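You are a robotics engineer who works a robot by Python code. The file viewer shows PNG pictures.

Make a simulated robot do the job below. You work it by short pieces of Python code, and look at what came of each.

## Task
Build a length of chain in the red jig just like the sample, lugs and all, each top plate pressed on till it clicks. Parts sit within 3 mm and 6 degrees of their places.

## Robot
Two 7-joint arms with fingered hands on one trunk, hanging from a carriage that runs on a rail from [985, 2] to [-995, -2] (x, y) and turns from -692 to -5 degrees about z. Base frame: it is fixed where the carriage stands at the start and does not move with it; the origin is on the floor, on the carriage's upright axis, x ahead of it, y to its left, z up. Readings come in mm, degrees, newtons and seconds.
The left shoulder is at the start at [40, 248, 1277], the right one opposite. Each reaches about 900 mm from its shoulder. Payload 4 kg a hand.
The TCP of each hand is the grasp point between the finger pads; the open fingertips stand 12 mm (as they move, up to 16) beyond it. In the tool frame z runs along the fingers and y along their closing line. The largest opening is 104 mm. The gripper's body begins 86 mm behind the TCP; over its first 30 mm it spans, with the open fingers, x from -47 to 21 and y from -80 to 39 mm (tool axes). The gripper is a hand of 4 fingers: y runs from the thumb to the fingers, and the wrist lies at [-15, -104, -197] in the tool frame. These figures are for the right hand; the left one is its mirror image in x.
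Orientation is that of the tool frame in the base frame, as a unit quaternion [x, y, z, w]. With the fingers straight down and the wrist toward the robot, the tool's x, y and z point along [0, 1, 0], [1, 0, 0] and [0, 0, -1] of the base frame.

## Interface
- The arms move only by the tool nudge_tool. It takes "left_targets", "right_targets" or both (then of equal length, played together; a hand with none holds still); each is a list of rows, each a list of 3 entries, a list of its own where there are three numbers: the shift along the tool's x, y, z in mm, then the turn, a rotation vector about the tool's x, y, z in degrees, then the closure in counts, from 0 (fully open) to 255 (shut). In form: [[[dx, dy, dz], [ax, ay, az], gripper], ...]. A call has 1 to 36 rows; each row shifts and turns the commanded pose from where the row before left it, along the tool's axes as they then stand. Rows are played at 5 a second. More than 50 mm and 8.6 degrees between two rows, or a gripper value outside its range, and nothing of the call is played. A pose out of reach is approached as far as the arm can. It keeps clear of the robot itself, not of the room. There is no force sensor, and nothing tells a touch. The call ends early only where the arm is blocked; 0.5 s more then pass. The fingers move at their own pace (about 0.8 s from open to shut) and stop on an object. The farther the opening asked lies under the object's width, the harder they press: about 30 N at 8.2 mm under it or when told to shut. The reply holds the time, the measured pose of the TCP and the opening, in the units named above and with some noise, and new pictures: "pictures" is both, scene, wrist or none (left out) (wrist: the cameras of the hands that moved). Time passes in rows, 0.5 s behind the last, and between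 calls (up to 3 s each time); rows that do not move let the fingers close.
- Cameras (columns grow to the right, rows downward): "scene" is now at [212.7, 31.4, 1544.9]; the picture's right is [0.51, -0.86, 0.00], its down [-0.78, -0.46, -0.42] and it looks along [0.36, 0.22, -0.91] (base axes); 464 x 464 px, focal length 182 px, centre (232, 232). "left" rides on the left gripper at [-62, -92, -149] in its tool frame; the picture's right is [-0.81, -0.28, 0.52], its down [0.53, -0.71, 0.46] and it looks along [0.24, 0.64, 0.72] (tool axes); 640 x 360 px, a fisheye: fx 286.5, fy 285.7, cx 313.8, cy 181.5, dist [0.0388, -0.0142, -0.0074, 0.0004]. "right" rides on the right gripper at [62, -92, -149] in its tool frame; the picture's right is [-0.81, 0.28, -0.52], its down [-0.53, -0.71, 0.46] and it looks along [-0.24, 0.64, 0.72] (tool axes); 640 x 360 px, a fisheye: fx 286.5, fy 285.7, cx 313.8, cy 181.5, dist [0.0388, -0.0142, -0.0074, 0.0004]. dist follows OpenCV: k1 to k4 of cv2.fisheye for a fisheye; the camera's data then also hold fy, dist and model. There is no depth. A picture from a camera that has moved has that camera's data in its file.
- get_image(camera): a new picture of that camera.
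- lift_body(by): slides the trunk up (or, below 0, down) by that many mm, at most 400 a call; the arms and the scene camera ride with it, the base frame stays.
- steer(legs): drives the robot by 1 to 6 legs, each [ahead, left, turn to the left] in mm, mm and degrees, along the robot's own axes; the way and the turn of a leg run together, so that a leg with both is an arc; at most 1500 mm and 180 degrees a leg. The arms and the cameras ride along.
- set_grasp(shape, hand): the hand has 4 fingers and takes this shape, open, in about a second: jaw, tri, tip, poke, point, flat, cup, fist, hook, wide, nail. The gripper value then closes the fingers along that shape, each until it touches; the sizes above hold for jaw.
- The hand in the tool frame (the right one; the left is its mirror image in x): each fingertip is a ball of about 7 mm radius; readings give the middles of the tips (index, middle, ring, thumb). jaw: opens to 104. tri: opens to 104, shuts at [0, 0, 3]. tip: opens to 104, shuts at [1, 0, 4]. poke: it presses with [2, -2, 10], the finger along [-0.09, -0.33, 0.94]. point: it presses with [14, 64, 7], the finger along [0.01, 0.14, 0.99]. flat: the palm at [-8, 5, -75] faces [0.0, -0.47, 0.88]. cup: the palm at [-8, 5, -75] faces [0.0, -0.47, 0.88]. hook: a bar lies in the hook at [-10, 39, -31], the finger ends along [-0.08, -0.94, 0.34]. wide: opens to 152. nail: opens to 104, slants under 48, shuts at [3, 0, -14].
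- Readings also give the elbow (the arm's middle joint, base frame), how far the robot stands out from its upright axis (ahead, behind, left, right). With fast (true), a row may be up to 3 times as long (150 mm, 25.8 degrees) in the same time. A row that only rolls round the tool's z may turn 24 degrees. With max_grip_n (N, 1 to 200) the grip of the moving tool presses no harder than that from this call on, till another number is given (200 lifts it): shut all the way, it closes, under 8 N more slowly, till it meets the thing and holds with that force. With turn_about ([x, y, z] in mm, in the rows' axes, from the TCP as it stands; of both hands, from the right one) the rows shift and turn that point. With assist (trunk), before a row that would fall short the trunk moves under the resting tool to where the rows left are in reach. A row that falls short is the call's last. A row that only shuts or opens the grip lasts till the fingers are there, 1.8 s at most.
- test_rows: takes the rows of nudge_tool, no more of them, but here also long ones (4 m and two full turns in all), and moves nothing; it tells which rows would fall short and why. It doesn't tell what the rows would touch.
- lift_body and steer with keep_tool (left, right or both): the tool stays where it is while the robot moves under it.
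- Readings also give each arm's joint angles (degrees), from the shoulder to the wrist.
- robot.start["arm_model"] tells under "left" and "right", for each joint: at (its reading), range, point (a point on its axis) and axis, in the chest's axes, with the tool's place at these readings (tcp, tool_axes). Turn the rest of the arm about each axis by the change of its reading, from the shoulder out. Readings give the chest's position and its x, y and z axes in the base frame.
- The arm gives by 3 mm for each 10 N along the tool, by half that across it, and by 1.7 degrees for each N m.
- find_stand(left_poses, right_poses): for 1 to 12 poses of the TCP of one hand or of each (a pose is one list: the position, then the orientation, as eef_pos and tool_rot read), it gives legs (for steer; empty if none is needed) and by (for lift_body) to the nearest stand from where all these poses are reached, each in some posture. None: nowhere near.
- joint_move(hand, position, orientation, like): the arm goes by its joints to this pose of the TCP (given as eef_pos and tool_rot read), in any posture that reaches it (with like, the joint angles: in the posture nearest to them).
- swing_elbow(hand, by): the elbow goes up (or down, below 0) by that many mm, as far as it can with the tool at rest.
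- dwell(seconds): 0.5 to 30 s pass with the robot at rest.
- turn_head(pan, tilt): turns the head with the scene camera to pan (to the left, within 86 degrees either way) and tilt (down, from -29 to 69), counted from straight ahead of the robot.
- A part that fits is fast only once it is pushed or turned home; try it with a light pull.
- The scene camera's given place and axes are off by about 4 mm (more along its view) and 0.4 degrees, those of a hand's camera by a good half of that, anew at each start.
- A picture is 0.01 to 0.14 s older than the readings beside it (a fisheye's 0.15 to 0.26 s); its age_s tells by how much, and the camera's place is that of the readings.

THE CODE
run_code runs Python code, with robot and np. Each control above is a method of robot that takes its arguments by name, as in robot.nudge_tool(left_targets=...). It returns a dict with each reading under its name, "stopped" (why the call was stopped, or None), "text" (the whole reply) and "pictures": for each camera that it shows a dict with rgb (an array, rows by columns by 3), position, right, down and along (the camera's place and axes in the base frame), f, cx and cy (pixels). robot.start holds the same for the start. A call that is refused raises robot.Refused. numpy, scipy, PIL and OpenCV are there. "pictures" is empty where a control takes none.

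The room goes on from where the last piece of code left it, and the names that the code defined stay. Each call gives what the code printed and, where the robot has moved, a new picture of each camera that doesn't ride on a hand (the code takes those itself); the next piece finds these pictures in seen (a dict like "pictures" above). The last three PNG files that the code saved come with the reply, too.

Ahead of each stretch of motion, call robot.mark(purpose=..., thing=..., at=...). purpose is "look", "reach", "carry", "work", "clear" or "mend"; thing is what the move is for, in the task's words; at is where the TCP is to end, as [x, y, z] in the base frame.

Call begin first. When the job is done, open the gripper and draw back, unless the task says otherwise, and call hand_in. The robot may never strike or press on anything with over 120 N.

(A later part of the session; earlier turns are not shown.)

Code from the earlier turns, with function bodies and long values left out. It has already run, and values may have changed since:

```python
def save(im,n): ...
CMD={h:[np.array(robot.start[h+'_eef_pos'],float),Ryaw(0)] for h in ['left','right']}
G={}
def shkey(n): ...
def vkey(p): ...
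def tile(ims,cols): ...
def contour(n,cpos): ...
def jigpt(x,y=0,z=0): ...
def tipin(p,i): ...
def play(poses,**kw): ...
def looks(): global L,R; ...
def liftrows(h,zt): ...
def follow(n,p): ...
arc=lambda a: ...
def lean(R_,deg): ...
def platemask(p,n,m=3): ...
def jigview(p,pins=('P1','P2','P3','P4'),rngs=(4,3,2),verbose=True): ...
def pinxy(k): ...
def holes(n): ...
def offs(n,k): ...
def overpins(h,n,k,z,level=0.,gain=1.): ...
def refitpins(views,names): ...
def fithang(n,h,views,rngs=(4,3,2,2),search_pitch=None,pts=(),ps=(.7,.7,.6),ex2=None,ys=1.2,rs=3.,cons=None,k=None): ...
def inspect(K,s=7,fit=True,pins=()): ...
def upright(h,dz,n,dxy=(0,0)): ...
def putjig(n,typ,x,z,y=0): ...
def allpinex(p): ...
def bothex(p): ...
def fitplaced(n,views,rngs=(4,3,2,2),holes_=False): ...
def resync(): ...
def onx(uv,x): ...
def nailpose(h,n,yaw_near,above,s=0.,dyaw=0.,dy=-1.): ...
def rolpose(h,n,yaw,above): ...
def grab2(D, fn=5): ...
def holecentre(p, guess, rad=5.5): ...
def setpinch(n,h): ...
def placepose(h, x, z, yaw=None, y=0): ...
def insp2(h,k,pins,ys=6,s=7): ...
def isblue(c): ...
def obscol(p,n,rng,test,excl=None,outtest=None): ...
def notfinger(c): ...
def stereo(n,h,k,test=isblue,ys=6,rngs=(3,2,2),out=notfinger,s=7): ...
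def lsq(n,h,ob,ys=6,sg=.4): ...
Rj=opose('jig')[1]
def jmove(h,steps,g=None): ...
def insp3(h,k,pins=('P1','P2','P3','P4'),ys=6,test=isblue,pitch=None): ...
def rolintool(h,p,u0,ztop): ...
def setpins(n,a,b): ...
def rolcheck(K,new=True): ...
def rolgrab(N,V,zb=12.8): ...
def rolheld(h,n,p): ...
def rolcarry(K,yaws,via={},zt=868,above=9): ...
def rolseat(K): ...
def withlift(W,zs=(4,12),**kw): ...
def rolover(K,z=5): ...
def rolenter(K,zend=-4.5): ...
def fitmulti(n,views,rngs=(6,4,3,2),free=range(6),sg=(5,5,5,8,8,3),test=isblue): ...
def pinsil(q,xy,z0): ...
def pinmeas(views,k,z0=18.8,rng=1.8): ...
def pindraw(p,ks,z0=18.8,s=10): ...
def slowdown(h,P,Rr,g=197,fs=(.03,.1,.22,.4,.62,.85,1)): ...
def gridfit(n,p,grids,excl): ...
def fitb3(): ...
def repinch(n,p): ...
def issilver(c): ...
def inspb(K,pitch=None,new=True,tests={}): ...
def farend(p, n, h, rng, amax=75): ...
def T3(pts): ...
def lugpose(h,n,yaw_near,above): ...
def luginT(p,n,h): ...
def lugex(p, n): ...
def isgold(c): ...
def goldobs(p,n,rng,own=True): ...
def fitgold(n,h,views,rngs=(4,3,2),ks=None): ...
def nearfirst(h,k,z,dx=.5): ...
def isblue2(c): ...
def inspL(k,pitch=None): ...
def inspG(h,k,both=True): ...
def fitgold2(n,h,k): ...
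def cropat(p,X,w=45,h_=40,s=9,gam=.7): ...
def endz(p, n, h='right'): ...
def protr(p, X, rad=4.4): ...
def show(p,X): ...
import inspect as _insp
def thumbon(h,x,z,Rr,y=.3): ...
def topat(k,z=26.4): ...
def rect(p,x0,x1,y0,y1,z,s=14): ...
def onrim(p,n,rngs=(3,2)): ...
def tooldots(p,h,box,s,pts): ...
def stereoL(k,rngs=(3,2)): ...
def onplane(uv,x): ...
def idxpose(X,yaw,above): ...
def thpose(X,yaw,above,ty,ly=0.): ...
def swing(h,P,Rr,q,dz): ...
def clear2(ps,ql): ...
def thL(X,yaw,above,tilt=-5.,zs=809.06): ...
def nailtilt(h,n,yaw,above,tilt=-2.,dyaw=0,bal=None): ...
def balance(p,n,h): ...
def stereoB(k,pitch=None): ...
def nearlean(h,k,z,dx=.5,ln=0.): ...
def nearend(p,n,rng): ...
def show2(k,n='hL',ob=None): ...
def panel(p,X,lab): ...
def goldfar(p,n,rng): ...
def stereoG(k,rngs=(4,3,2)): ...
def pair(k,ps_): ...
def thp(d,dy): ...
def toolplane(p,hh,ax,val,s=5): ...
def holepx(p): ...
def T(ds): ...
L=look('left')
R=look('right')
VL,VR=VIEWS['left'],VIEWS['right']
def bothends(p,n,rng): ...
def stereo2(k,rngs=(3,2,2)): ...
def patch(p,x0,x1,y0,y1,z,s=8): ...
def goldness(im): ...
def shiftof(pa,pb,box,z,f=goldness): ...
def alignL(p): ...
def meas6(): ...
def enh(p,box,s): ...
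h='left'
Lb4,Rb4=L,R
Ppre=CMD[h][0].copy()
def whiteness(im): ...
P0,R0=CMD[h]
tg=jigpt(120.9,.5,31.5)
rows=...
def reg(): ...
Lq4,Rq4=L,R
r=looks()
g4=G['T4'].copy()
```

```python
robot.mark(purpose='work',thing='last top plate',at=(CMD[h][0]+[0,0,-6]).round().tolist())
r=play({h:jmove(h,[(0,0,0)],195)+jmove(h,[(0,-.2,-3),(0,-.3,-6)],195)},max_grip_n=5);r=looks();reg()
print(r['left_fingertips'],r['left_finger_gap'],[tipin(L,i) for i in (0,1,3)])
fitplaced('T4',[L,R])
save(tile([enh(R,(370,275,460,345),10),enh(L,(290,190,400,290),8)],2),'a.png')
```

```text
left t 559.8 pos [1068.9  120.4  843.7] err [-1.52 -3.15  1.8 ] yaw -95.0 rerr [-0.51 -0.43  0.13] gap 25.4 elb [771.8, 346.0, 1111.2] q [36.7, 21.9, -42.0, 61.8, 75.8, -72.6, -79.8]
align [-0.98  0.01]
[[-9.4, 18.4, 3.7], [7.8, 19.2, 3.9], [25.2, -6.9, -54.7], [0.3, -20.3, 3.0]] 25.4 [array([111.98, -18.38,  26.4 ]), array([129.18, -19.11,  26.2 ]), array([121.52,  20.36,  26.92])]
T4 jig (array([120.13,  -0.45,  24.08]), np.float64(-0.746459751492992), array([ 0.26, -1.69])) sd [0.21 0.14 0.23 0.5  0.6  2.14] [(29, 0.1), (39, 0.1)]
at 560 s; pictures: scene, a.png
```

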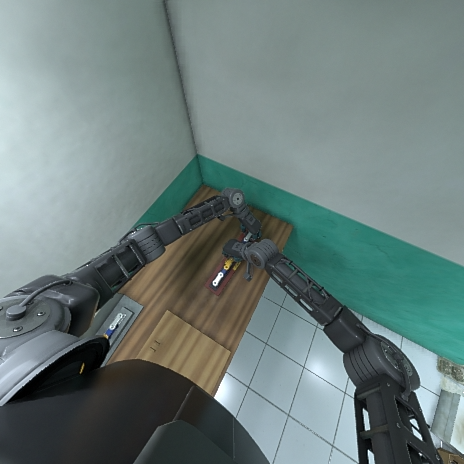

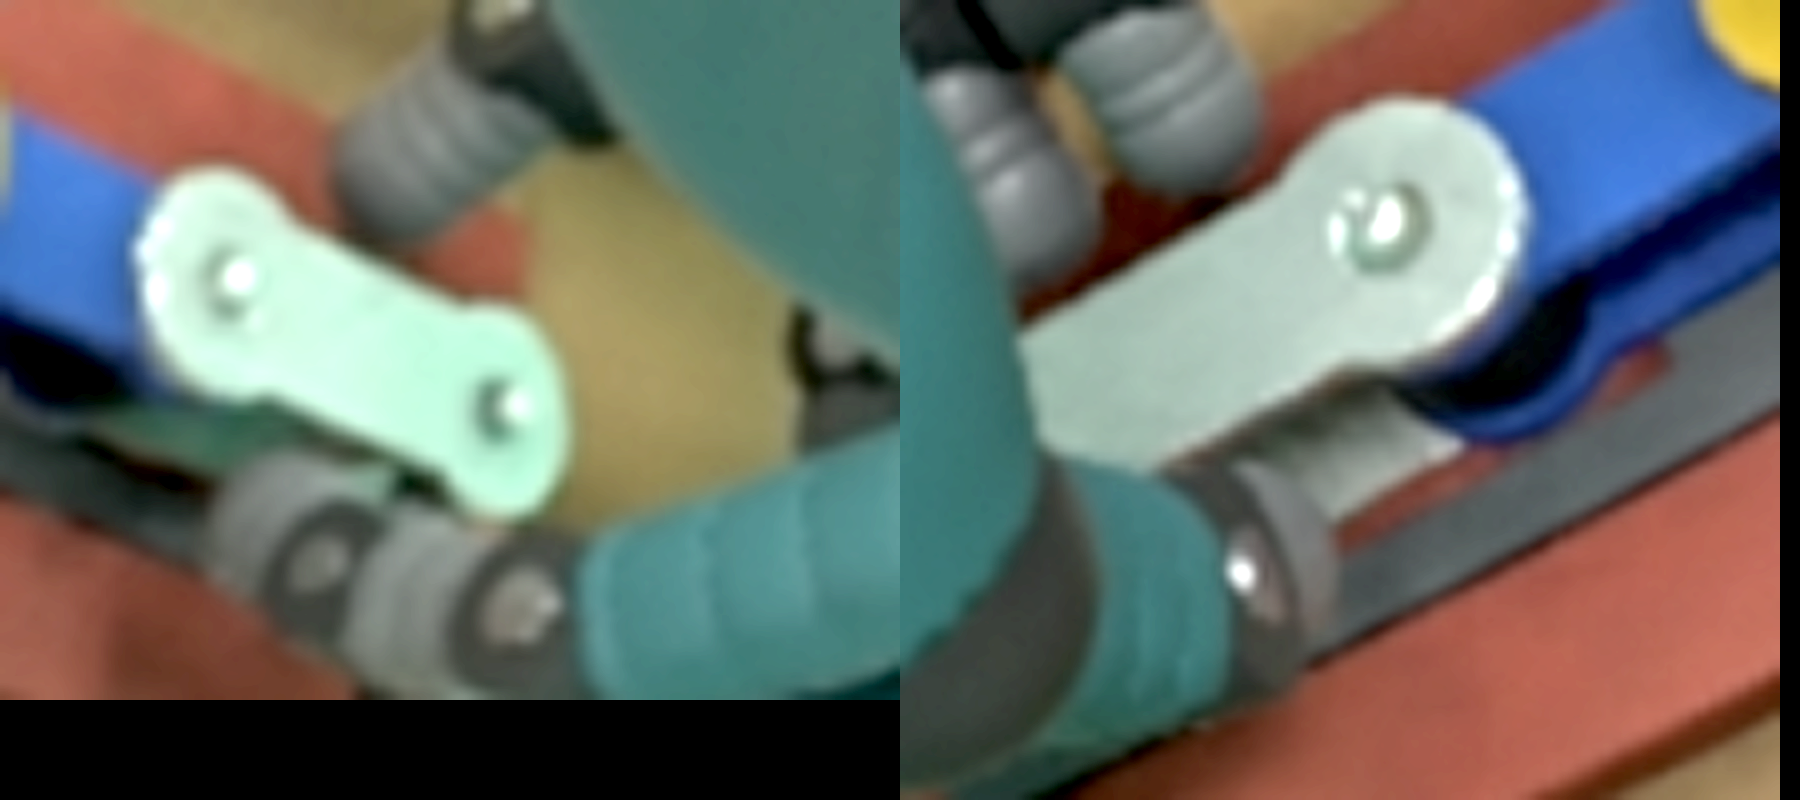

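```python
r=play({h:jmove(h,[(-.5,-.8,-1.3)],195)+jmove(h,[(-.5,-.8,-1.3)],255)},max_grip_n=5);r=looks();reg()
print(r['left_fingertips'],r['left_finger_gap'],[tipin(L,i) for i in (0,1,3)])
fitplaced('T4',[L,R]);Lq4,Rq4=L,R
save(tile([enh(R,(370,275,460,345),10),enh(L,(290,190,400,290),8)],2),'a.png')
```

```text
left t 561.6 pos [1066.9  120.7  840.1] err [-2.95 -2.1  -0.5 ] yaw -95.0 rerr [-0.51 -0.55  0.13] gap 13.1 elb [770.1, 344.3, 1113.5] q [36.7, 21.7, -42.1, 61.5, 75.7, -72.4, -79.9]
align [1.03 0.07]
[[-7.6, 7.9, 2.9], [9.1, 8.8, 2.9], [25.6, -7.1, -61.2], [-0.1, -15.0, 3.7]] 11.4 [array([113.25,  -9.4 ,  24.68]), array([129.95, -10.22,  24.68]), array([120.64,  13.53,  23.78])]
T4 jig (array([119.99,   0.83,  24.19]), np.float64(0.2649643564059545), array([ 0.35, -2.49])) sd [0.26 0.22 0.42 0.66 0.75 2.69] [(20, 0.12), (25, 0.12)]
at 562 s; pictures: scene, a.png
```

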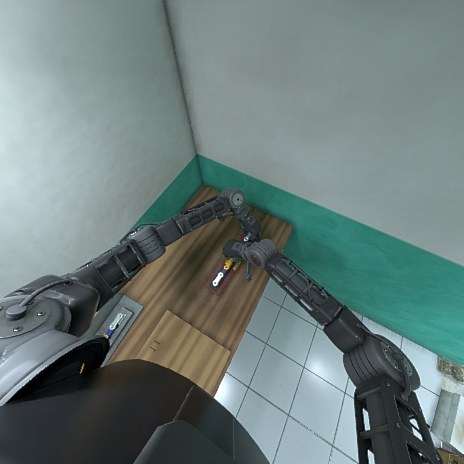

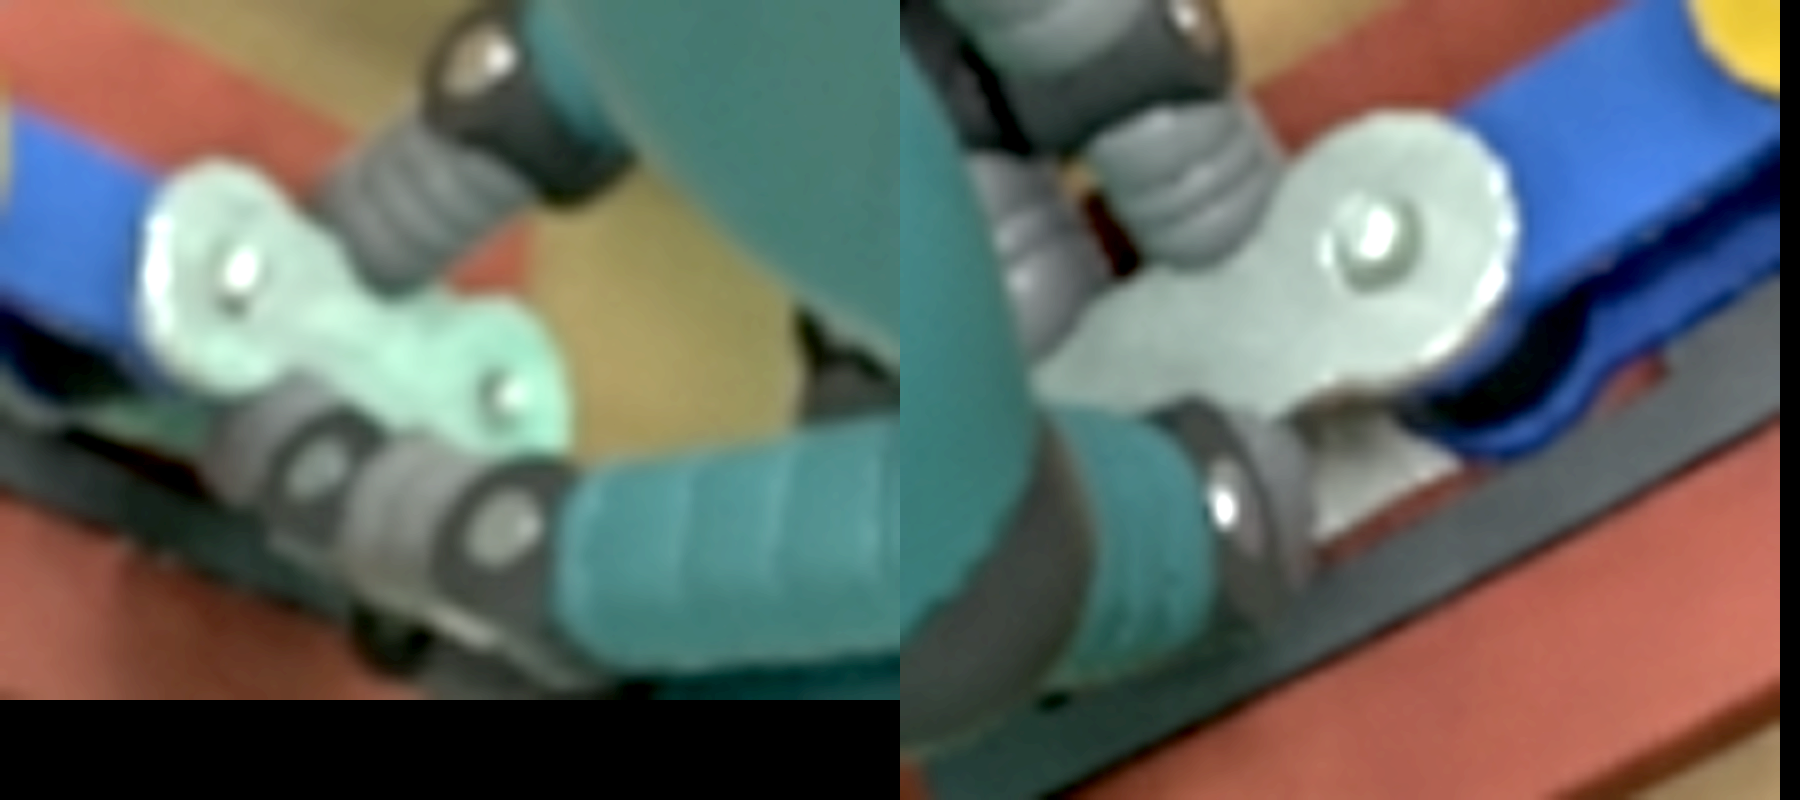

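```python
robot.mark(purpose='work',thing='last top plate',at=(CMD[h][0]+[0,0,3.5]).round().tolist())
r=play({h:jmove(h,[(0,-.4,1.8),(0,-.8,3.5)],255)},max_grip_n=5);r=looks()
jigview(L);jigview(R)
print(r['left_fingertips'],r['left_finger_gap'],[tipin(L,i) for i in (0,1,3)])
g4=G['T4'].copy();G['T4'][2]+=2;fitplaced('T4',[L,R]);G['T4'][:]=g4;Ls4,Rs4=L,R
save(tile([enh(Rq4,(360,275,460,345),9),enh(R,(360,275,460,345),9),enh(Lq4,(290,170,440,290),6),enh(L,(290,170,440,290),6)],2),'a.png')
```

```text
left t 563.0 pos [1068.   121.1  845.1] err [-1.77 -0.9   1.  ] yaw -95.0 rerr [-0.62 -0.43  0.13] gap 10.7 elb [769.4, 347.9, 1110.3] q [36.5, 22.2, -41.9, 62.6, 75.7, -72.7, -79.3]
v_left191 [-0.1  -1.18  0.41 -0.03 -0.01 -0.02] sd [1.2  0.56 1.1 ] {'jig': (30, 0.06), 'P3': (8, 0.22)}
v_right196 [-0.08 -0.4  -0.77 -0.02 -0.02  0.07] sd [0.46 0.44 0.46] {'jig': (58, 0.08), 'P1': (17, 0.21)}
[[-8.1, 8.9, 3.7], [9.3, 8.6, 3.3], [24.9, -4.1, -64.5], [-1.0, -14.8, 2.1]] 10.7 [array([112.47, -10.14,  27.43]), array([129.87,  -9.75,  27.84]), array([119.45,  13.61,  28.89])]
T4 jig (array([119.87,   0.96,  27.13]), np.float64(1.2179913103044555), array([-2.23,  0.22])) sd [0.26 0.21 0.33 0.6  0.71 2.44] [(20, 0.13), (26, 0.13)]
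at 563 s; pictures: scene, a.png
```

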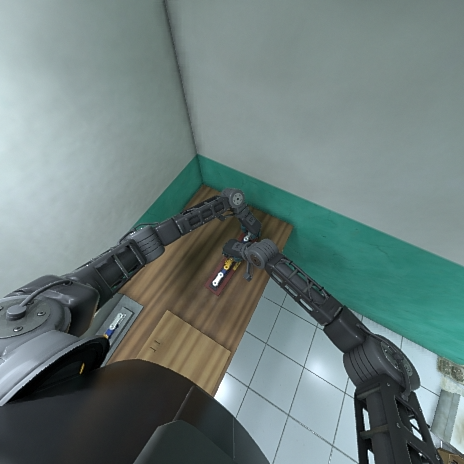

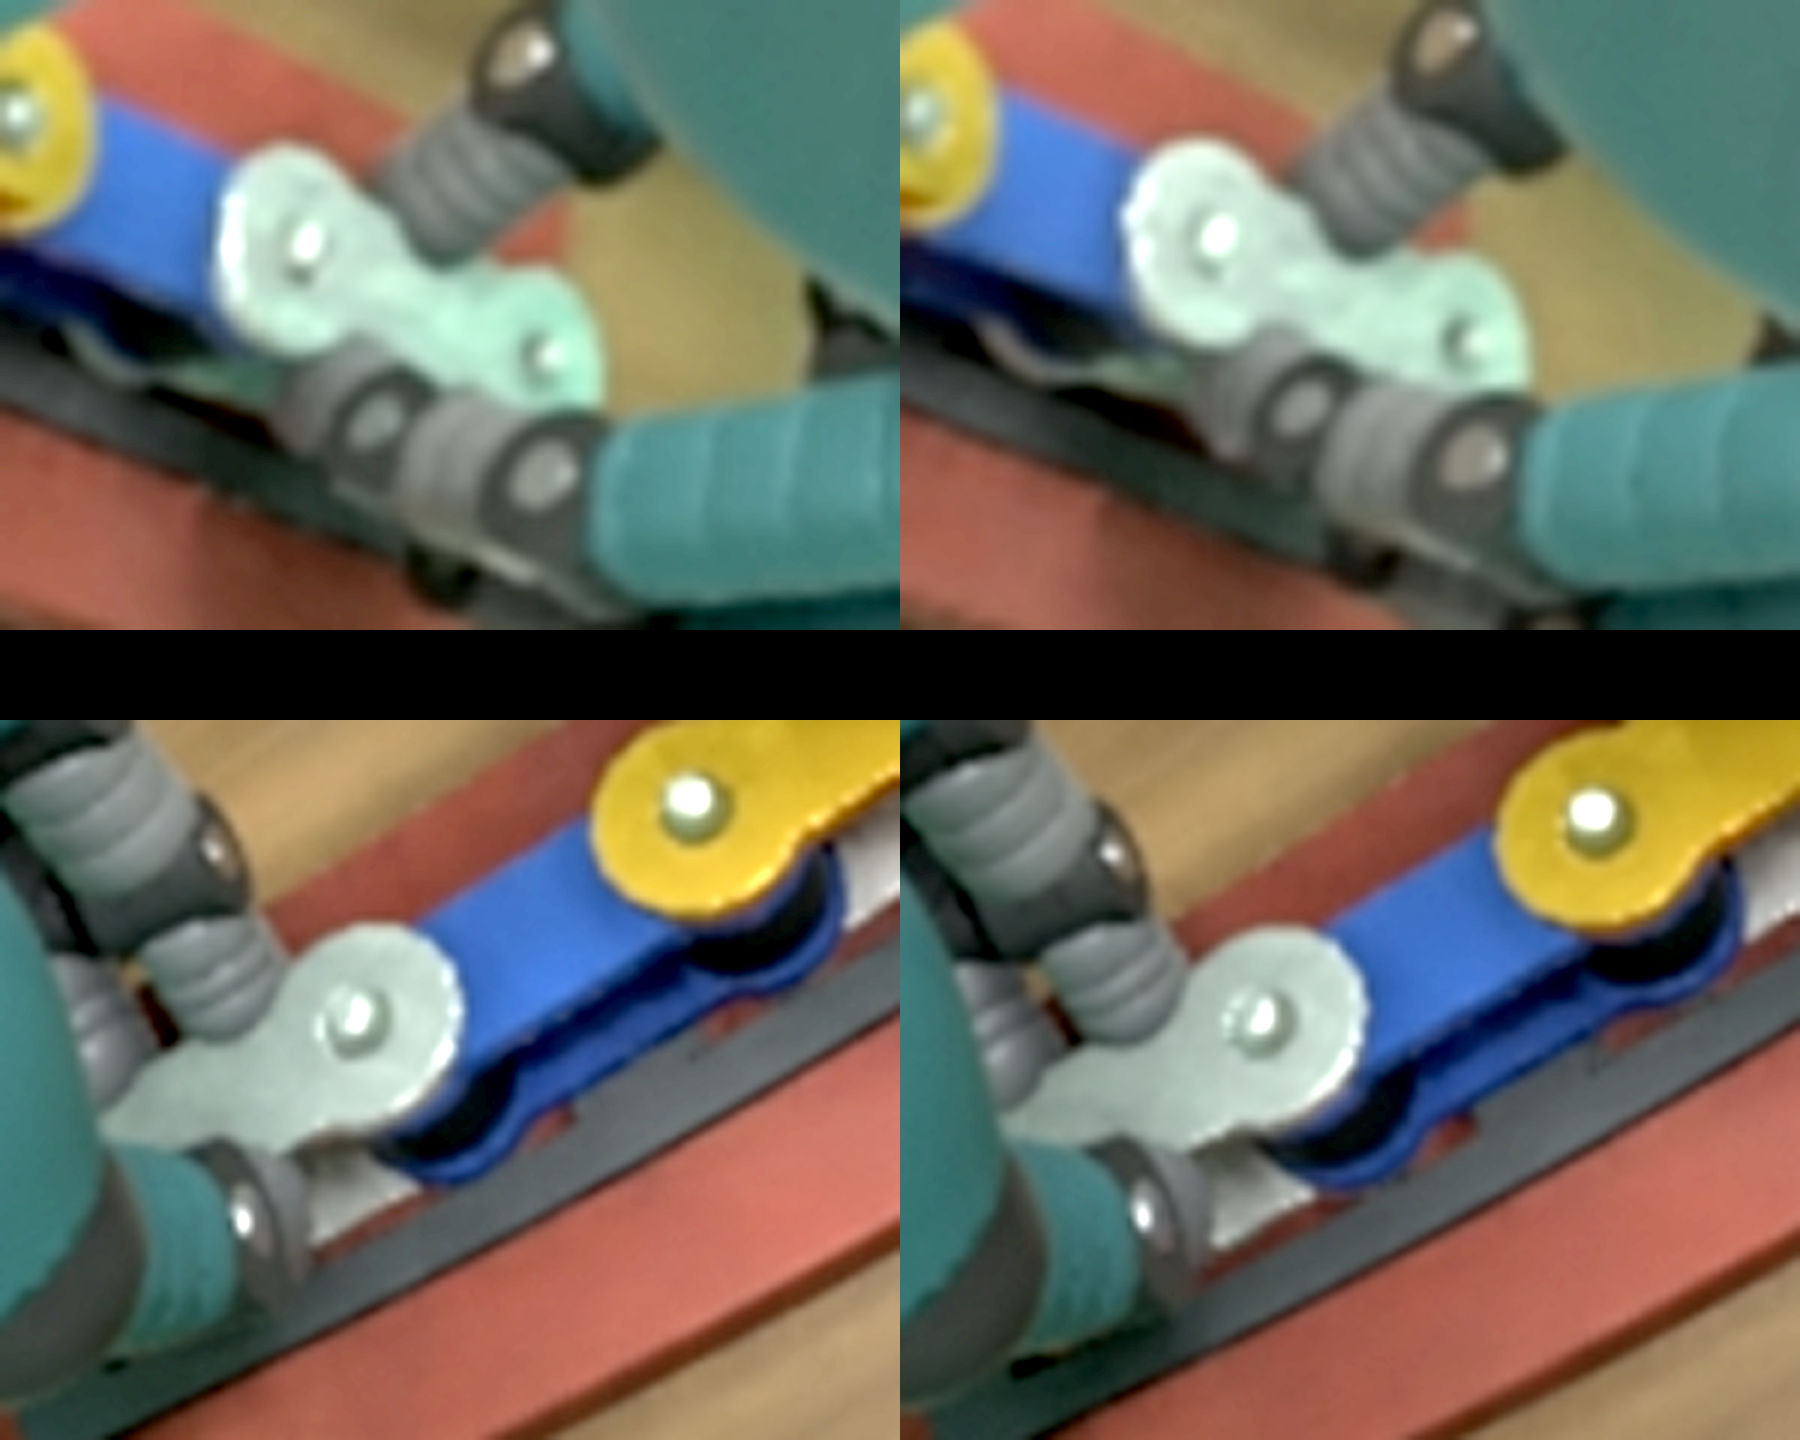

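```python
robot.mark(purpose='clear',thing='last top plate',at=(CMD[h][0]+[0,-1.4,-3.6]).round().tolist())
r=play({h:jmove(h,[(.2,-1.3,-.8),(.2,-1.5,-2.4),(.2,-1.5,-3.8),(.2,-1.5,-3.8)],255)+jmove(h,[(.2,-1.5,-3.8)],185)},max_grip_n=5);r=looks()
jigview(L);jigview(R)
print(r['left_fingertips'],r['left_finger_gap'],[tipin(L,i) for i in (0,1,3)])
fitplaced('T4',[L,R])
save(tile([enh(R,(360,275,460,345),9),enh(L,(290,170,440,290),6)],2),'a.png')
```

```text
left t 565.6 pos [1069.   117.6  841.2] err [-0.84 -2.89  0.9 ] yaw -95.0 rerr [-0.51 -0.55  0.13] gap 27.9 elb [769.1, 342.7, 1109.8] q [36.6, 21.6, -42.1, 61.8, 75.5, -72.4, -79.5]
v_left192 [ 0.02  0.18 -0.14  0.01 -0.01 -0.02] sd [1.2  0.55 1.1 ] {'jig': (29, 0.09), 'P3': (8, 0.17)}
v_right197 [-0.11 -0.32 -0.9  -0.02 -0.03  0.07] sd [0.44 0.43 0.46] {'jig': (59, 0.08), 'P1': (17, 0.3)}
[[-7.9, 20.4, 4.1], [9.5, 20.6, 3.5], [25.1, -6.8, -55.0], [-0.4, -22.0, 3.2]] 27.9 [array([113.31, -24.42,  24.  ]), array([130.71, -24.55,  24.58]), array([120.64,  18.02,  24.73])]
T4 jig (array([120.08,  -0.49,  25.45]), np.float64(0.6429192837133826), array([-2.2 , -0.07])) sd [0.2  0.13 0.21 0.44 0.57 2.07] [(30, 0.08), (41, 0.11)]
at 566 s; pictures: scene, a.png
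```

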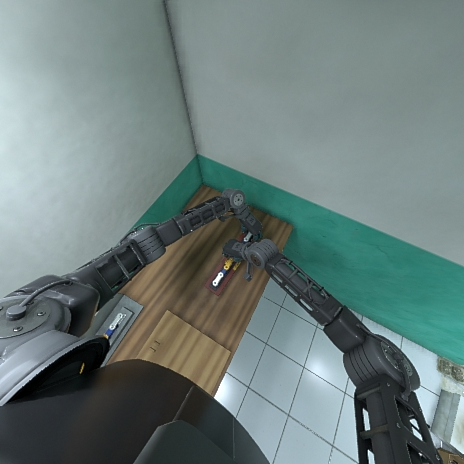

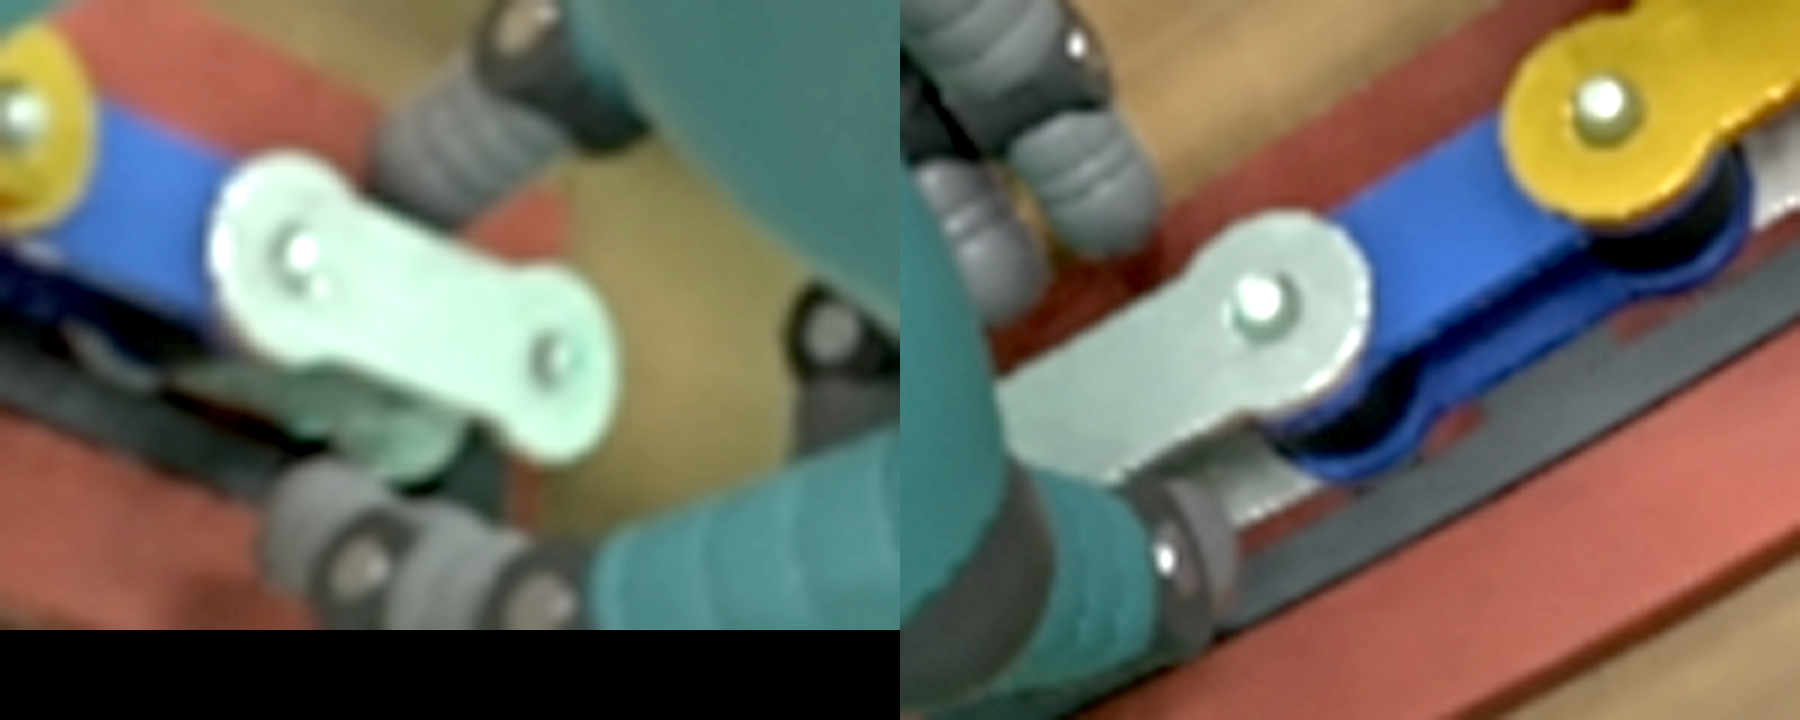

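```python
print(G[shkey('jig')],G[shkey('P4')]);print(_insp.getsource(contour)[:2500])
gP4=G['P4'].copy()
def jp(p,z): return np.clip(255*(patch(p,85,165,-22,22,z,10)/150.)**.7,0,255)
save(tile([jp(p,2.3) for p in (VR[178],VL[163],Rb4,Lb4,VR[191],VL[186],R,L)],2),'a.png')
```

```text
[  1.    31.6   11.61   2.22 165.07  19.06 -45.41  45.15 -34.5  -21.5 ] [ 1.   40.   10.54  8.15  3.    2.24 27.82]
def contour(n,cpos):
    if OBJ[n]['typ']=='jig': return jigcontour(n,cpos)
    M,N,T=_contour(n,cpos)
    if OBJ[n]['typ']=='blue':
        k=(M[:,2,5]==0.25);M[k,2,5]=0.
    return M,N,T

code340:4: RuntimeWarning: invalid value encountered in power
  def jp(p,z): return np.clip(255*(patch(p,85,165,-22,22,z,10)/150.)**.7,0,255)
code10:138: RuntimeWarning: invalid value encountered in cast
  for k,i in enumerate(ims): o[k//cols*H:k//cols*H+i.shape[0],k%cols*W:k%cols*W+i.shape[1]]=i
at 566 s; pictures: a.png
```

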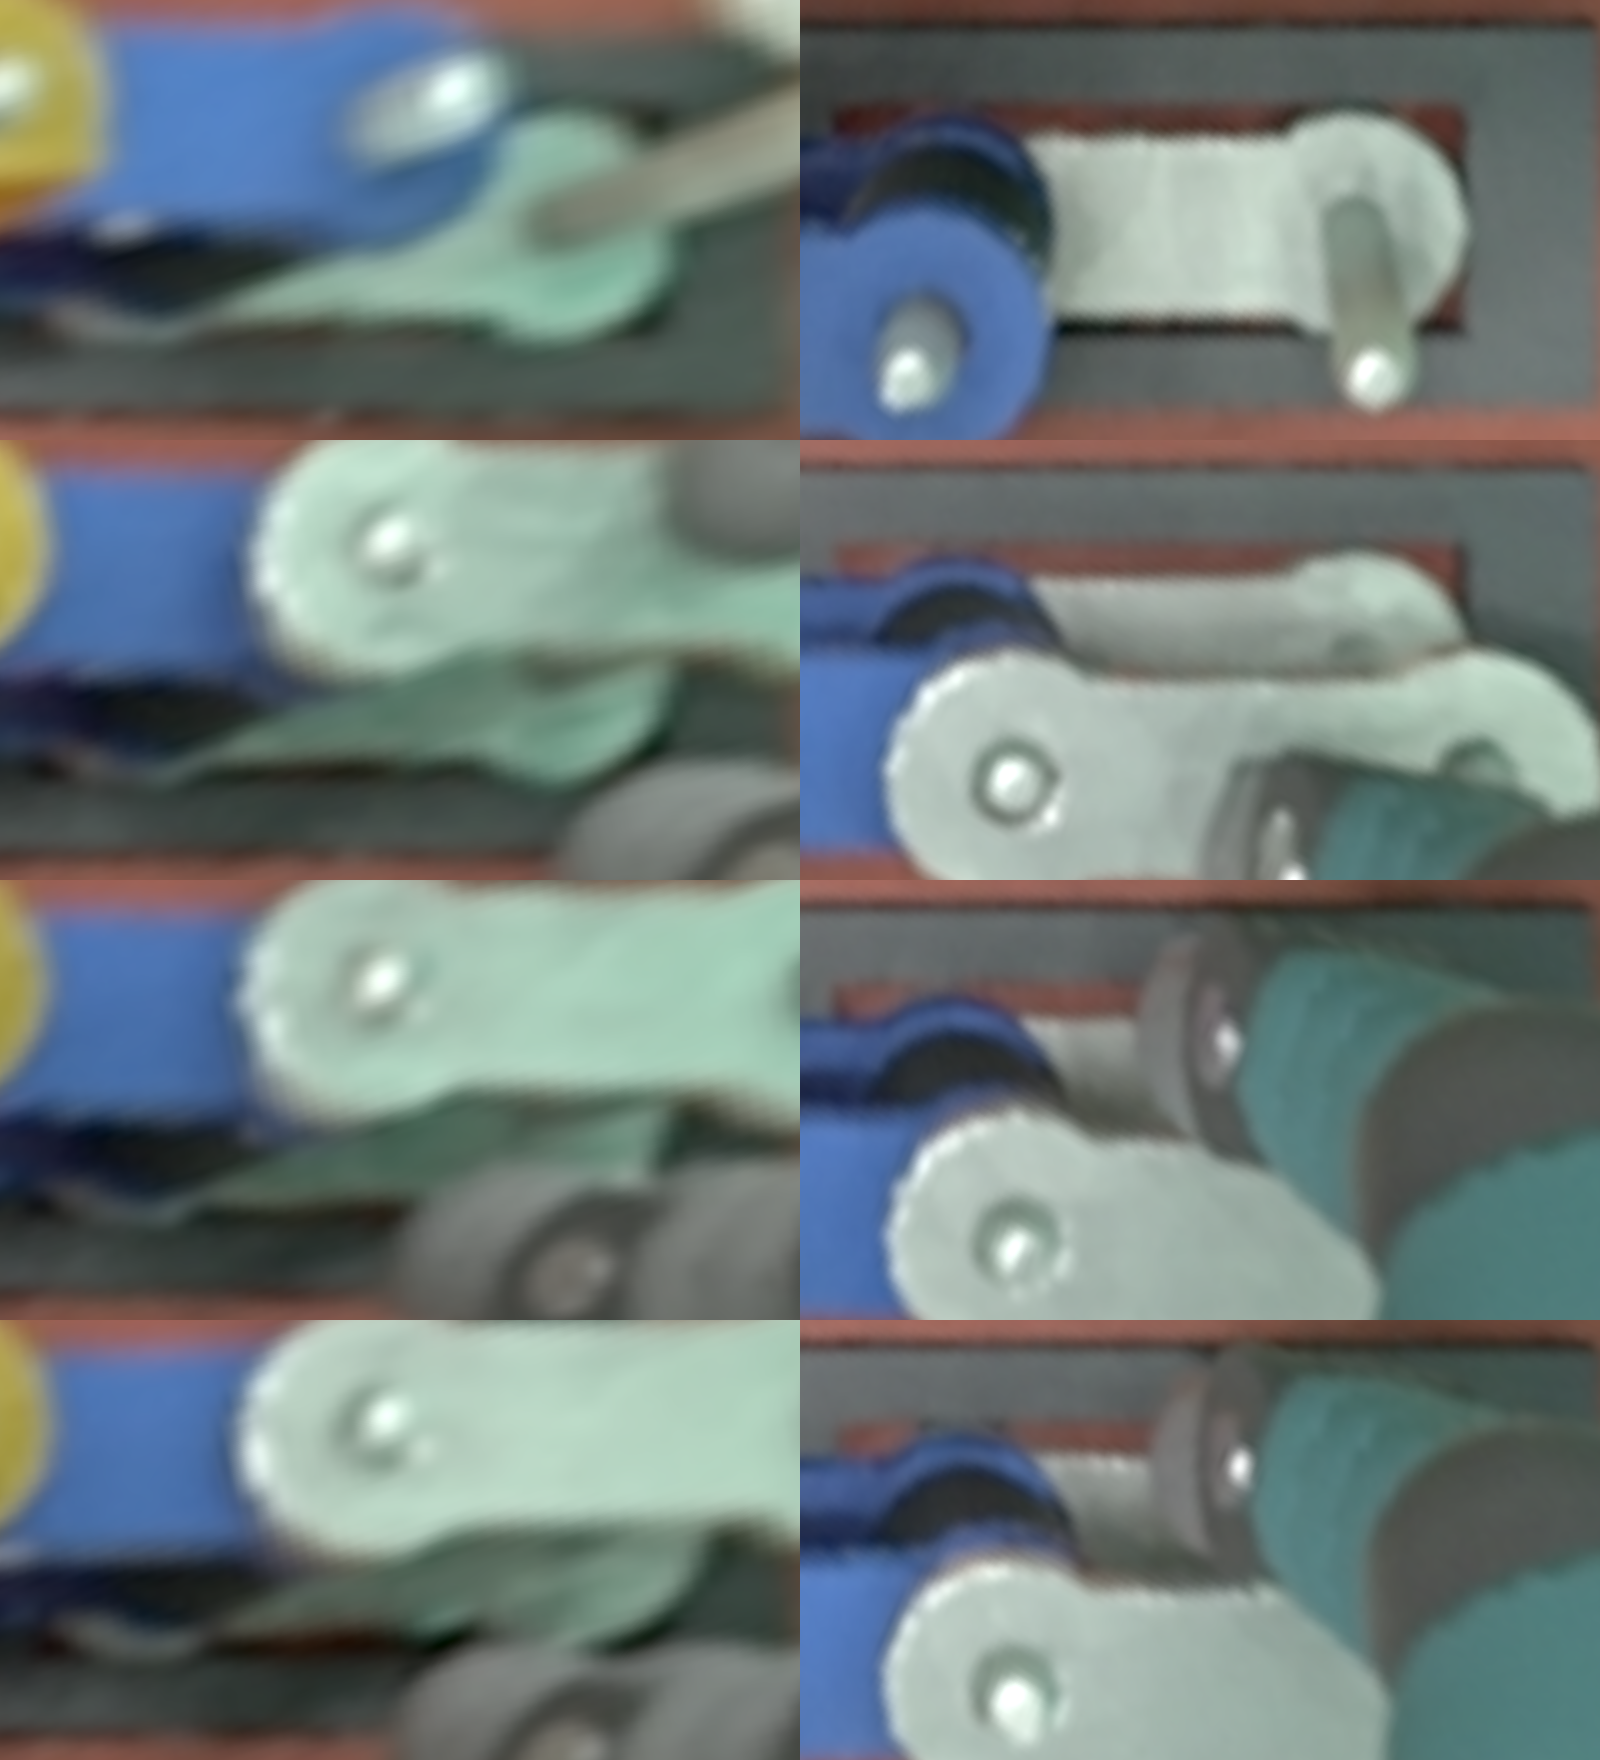

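```python
robot.mark(purpose='mend',thing='last link of the chain',at=(CMD[h][0]+Rj@[8,-18.5,15]).round().tolist())
r=play({h:jmove(h,[(0,0,8),(.5,-2,15),(4,-10,16.5),(7.5,-17.5,16),(8,-18.5,15)],185)},max_grip_n=20);r=looks()
jigview(L);jigview(R);alignL(L)
print(r['left_fingertips'],r['left_finger_gap'],[tipin(L,i) for i in (0,1,3)])
fitplaced('T4',[L,R])
def jp(p,z): return np.clip(255*(np.maximum(patch(p,85,165,-22,22,z,10),0)/150.)**.7,0,255)
save(tile([enh(R,(360,275,460,345),8),enh(L,(290,180,440,310),5),jp(R,2.3),jp(L,2.3)],2),'a.png')
```

```text
left t 567.3 pos [1072.7   98.2  856.8] err [-3.44 -3.15  1.5 ] yaw -95.0 rerr [-0.51 -0.55  0.13] gap 27.9 elb [775.1, 335.1, 1113.0] q [38.0, 20.2, -42.5, 62.5, 74.6, -73.1, -76.9]
v_left193 [ 0.18 -2.29  1.02 -0.06 -0.01 -0.  ] sd [0.61 0.47 1.05] {'jig': (41, 0.06), 'P3': (8, 0.11), 'P4': (8, 0.39)}
v_right198 [-0.33 -0.55 -0.87 -0.03 -0.01  0.06] sd [0.44 0.42 0.4 ] {'jig': (68, 0.08), 'P1': (17, 0.15), 'P4': (15, 0.53)}
align [0.44 0.15]
[[-7.9, 20.4, 4.1], [9.5, 20.6, 3.5], [25.1, -6.8, -55.0], [-0.4, -22.0, 3.2]] 27.9 [array([119.43, -41.84,  38.61]), array([136.83, -41.98,  39.2 ]), array([126.78,   0.59,  39.37])]
T4 jig (array([119.48,  -0.78,  25.08]), np.float64(0.06393866511916713), array([-1.61,  1.5 ])) sd [0.22 0.15 0.29 0.56 0.93 2.52] [(29, 0.17), (35, 0.2)]
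at 568 s; pictures: scene, a.png
```

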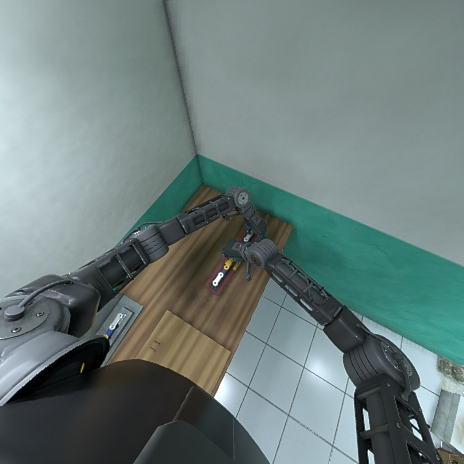

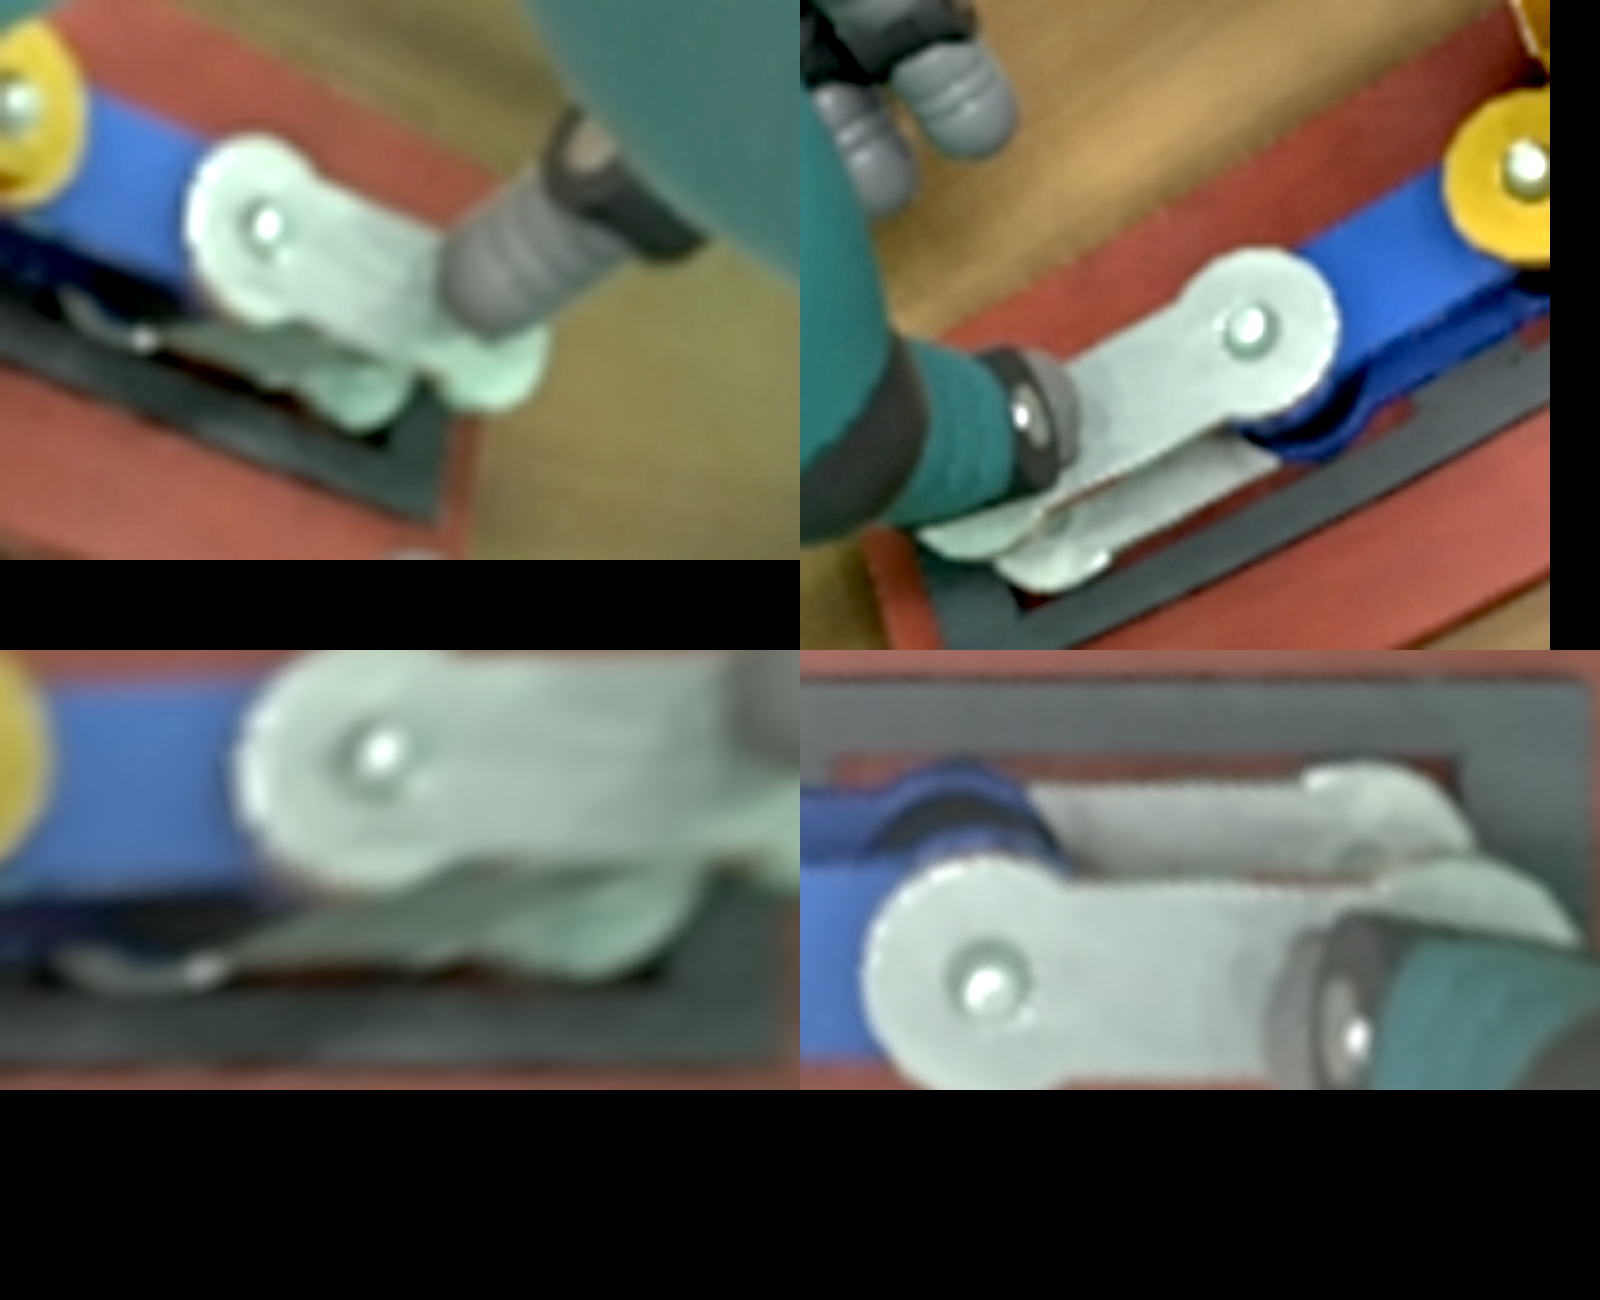

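```python
robot.mark(purpose='mend',thing='last link of the chain',at=(CMD[h][0]+Rj@[-2.5,-1,-6]).round().tolist())
r=play({h:jmove(h,[(1,-1,-2),(1,-1,-4.2),(0,-1,-4.6),(-1.2,-1,-5),(-2.5,-1,-5.8),(-2.5,-1,-6.2)],185)},max_grip_n=20);r=looks()
jigview(L,pins=('P1','P2','P3'));jigview(R,pins=('P1','P2','P3'))
print(r['left_fingertips'],r['left_finger_gap'],[tipin(L,i) for i in (0,1,3)])
fitplaced('T4',[L,R])
save(tile([enh(R,(360,275,460,345),8),enh(L,(290,180,440,310),5),jp(R,2.3),jp(L,2.3)],2),'a.png')
```

```text
left t 569.1 pos [1073.4   98.   854. ] err [-0.16 -2.58  4.9 ] yaw -94.8 rerr [-0.28 -0.56  0.35] gap 28.7 elb [774.4, 333.3, 1113.2] q [38.0, 19.9, -42.7, 62.0, 74.2, -72.7, -76.9]
v_left194 [ 0.5   0.02  0.16 -0.   -0.02 -0.01] sd [0.62 0.46 1.05] {'jig': (41, 0.07), 'P3': (8, 0.14)}
v_right199 [-0.17 -0.48 -0.8  -0.02 -0.04  0.07] sd [0.43 0.42 0.38] {'jig': (72, 0.08), 'P1': (17, 0.21)}
[[-7.9, 20.4, 4.1], [9.5, 20.6, 3.5], [25.1, -6.8, -55.0], [0.7, -22.3, 3.1]] 28.7 [array([119.89, -42.95,  36.38]), array([137.29, -43.06,  36.98]), array([128.28,  -0.21,  37.49])]
T4 jig (array([119.83,  -0.14,  25.24]), np.float64(0.5009936028287996), array([-2.19,  1.3 ])) sd [0.23 0.15 0.31 0.58 1.04 2.63] [(29, 0.18), (32, 0.1)]
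at 570 s; pictures: scene, a.png
```

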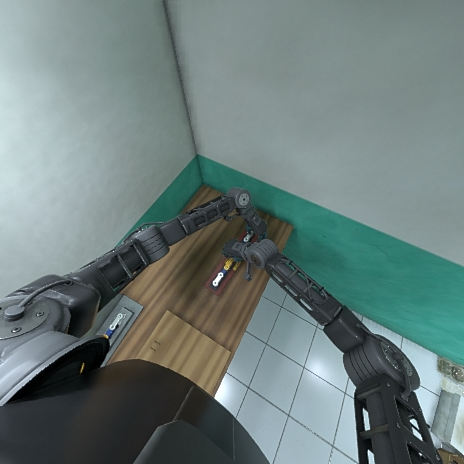

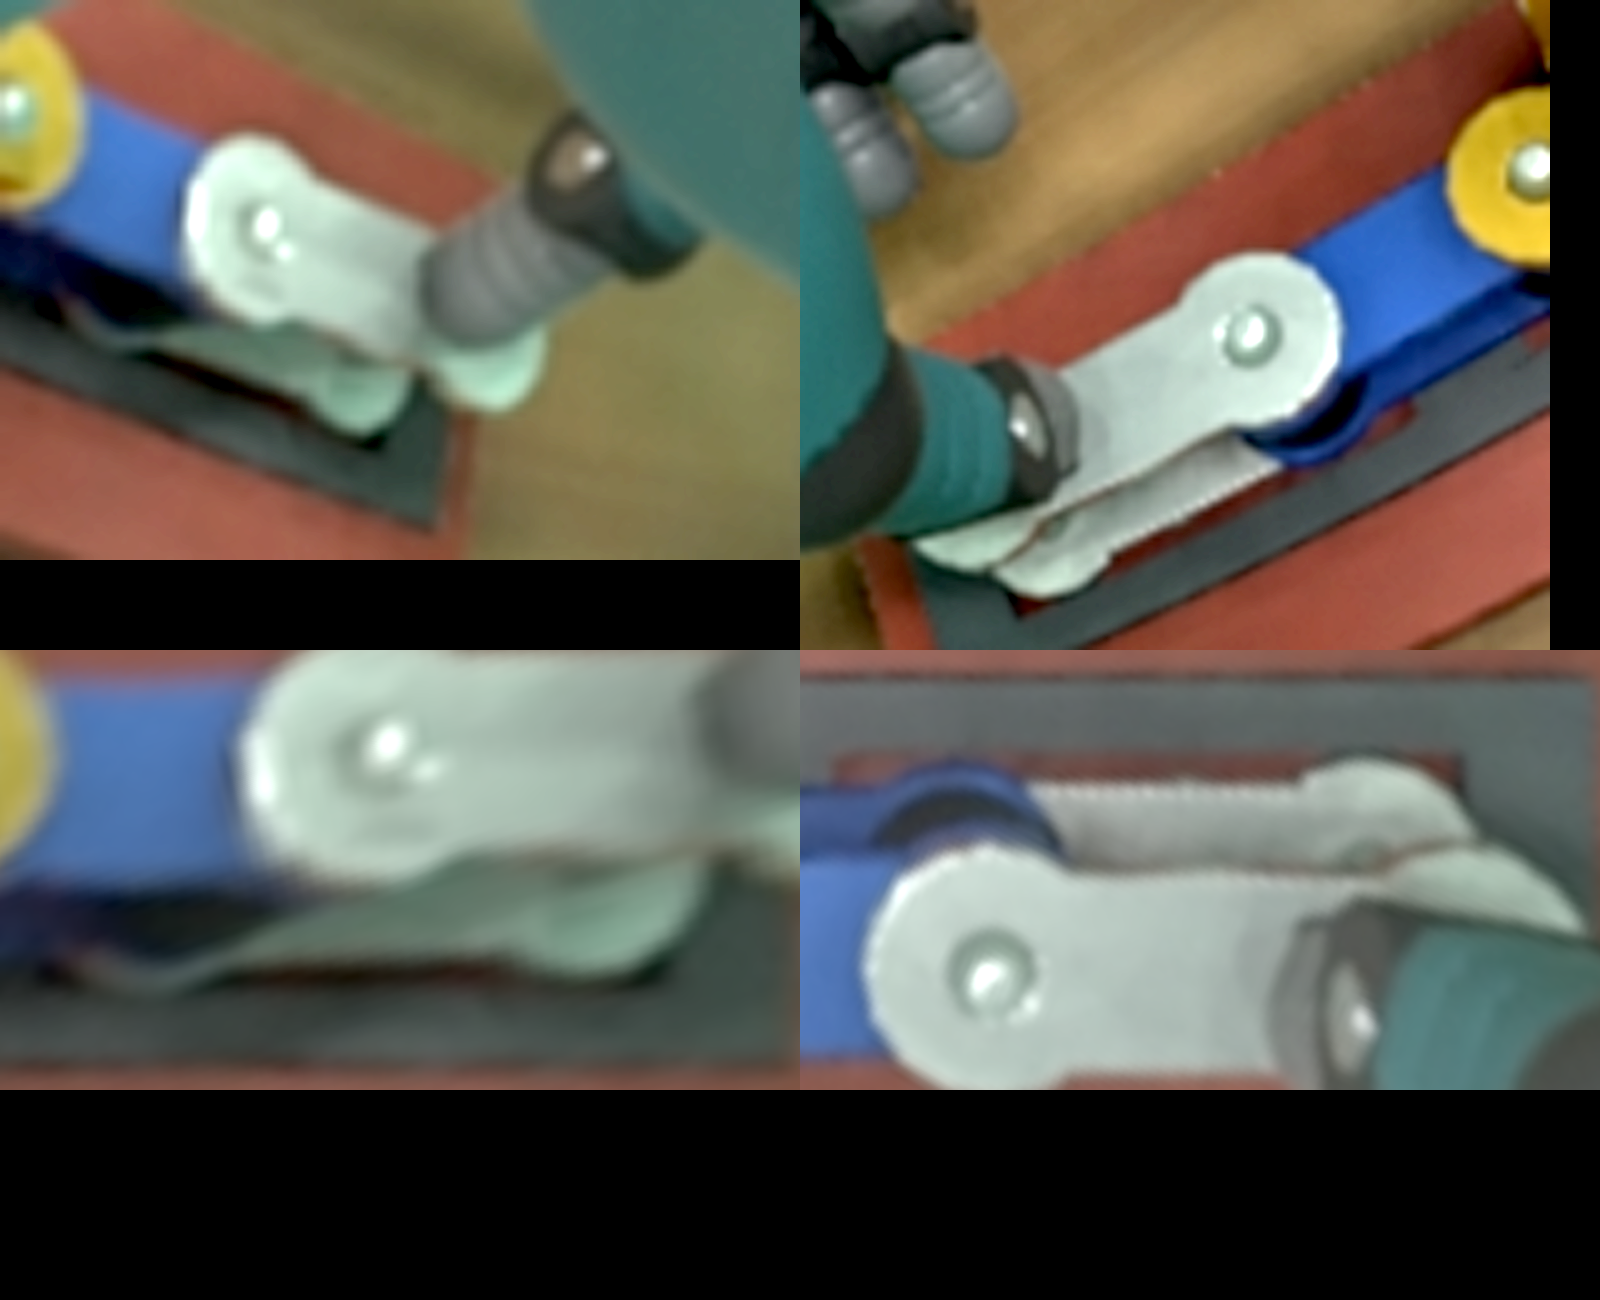

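```python
r=play({h:jmove(h,[(-1.2,0,.5),(-2.4,0,.6),(-3.5,0,.4)],185)},max_grip_n=20);r=looks()
jigview(L,pins=('P1','P2','P3'));jigview(R,pins=('P1','P2','P3'))
print(r['left_fingertips'],r['left_finger_gap'],[tipin(L,i) for i in (0,1,3)])
fitplaced('T4',[L,R])
save(tile([enh(R,(360,275,460,345),8),enh(L,(290,180,440,310),5),jp(R,2.3),jp(L,2.3)],2),'a.png')
```

```text
left t 570.9 pos [1071.9   96.9  853.6] err [ 1.83 -3.99  4.1 ] yaw -95.0 rerr [-0.18 -0.79  0.12] gap 27.5 elb [774.3, 338.6, 1115.3] q [38.1, 21.0, -44.5, 63.4, 75.3, -71.7, -76.2]
v_left195 [ 0.08 -1.23  0.4  -0.03  0.    0.02] sd [0.63 0.46 1.05] {'jig': (44, 0.07), 'P3': (8, 0.12)}
v_right200 [-0.57  0.71 -0.24  0.02  0.06  0.03] sd [0.45 0.45 0.4 ] {'jig': (70, 0.1), 'P1': (17, 0.22)}
[[-7.9, 20.4, 4.1], [9.5, 20.6, 3.5], [25.1, -6.8, -55.0], [-0.1, -20.8, 3.1]] 28.2 [array([117.5 , -43.6 ,  34.91]), array([134.9 , -43.78,  35.6 ]), array([125.23,  -2.4 ,  36.11])]
T4 jig (array([119.9 ,  -0.13,  25.33]), np.float64(-0.08540236934861412), array([-2.57,  0.44])) sd [0.21 0.17 0.3  0.61 0.87 2.62] [(26, 0.18), (32, 0.08)]
at 572 s; pictures: scene, a.png
```

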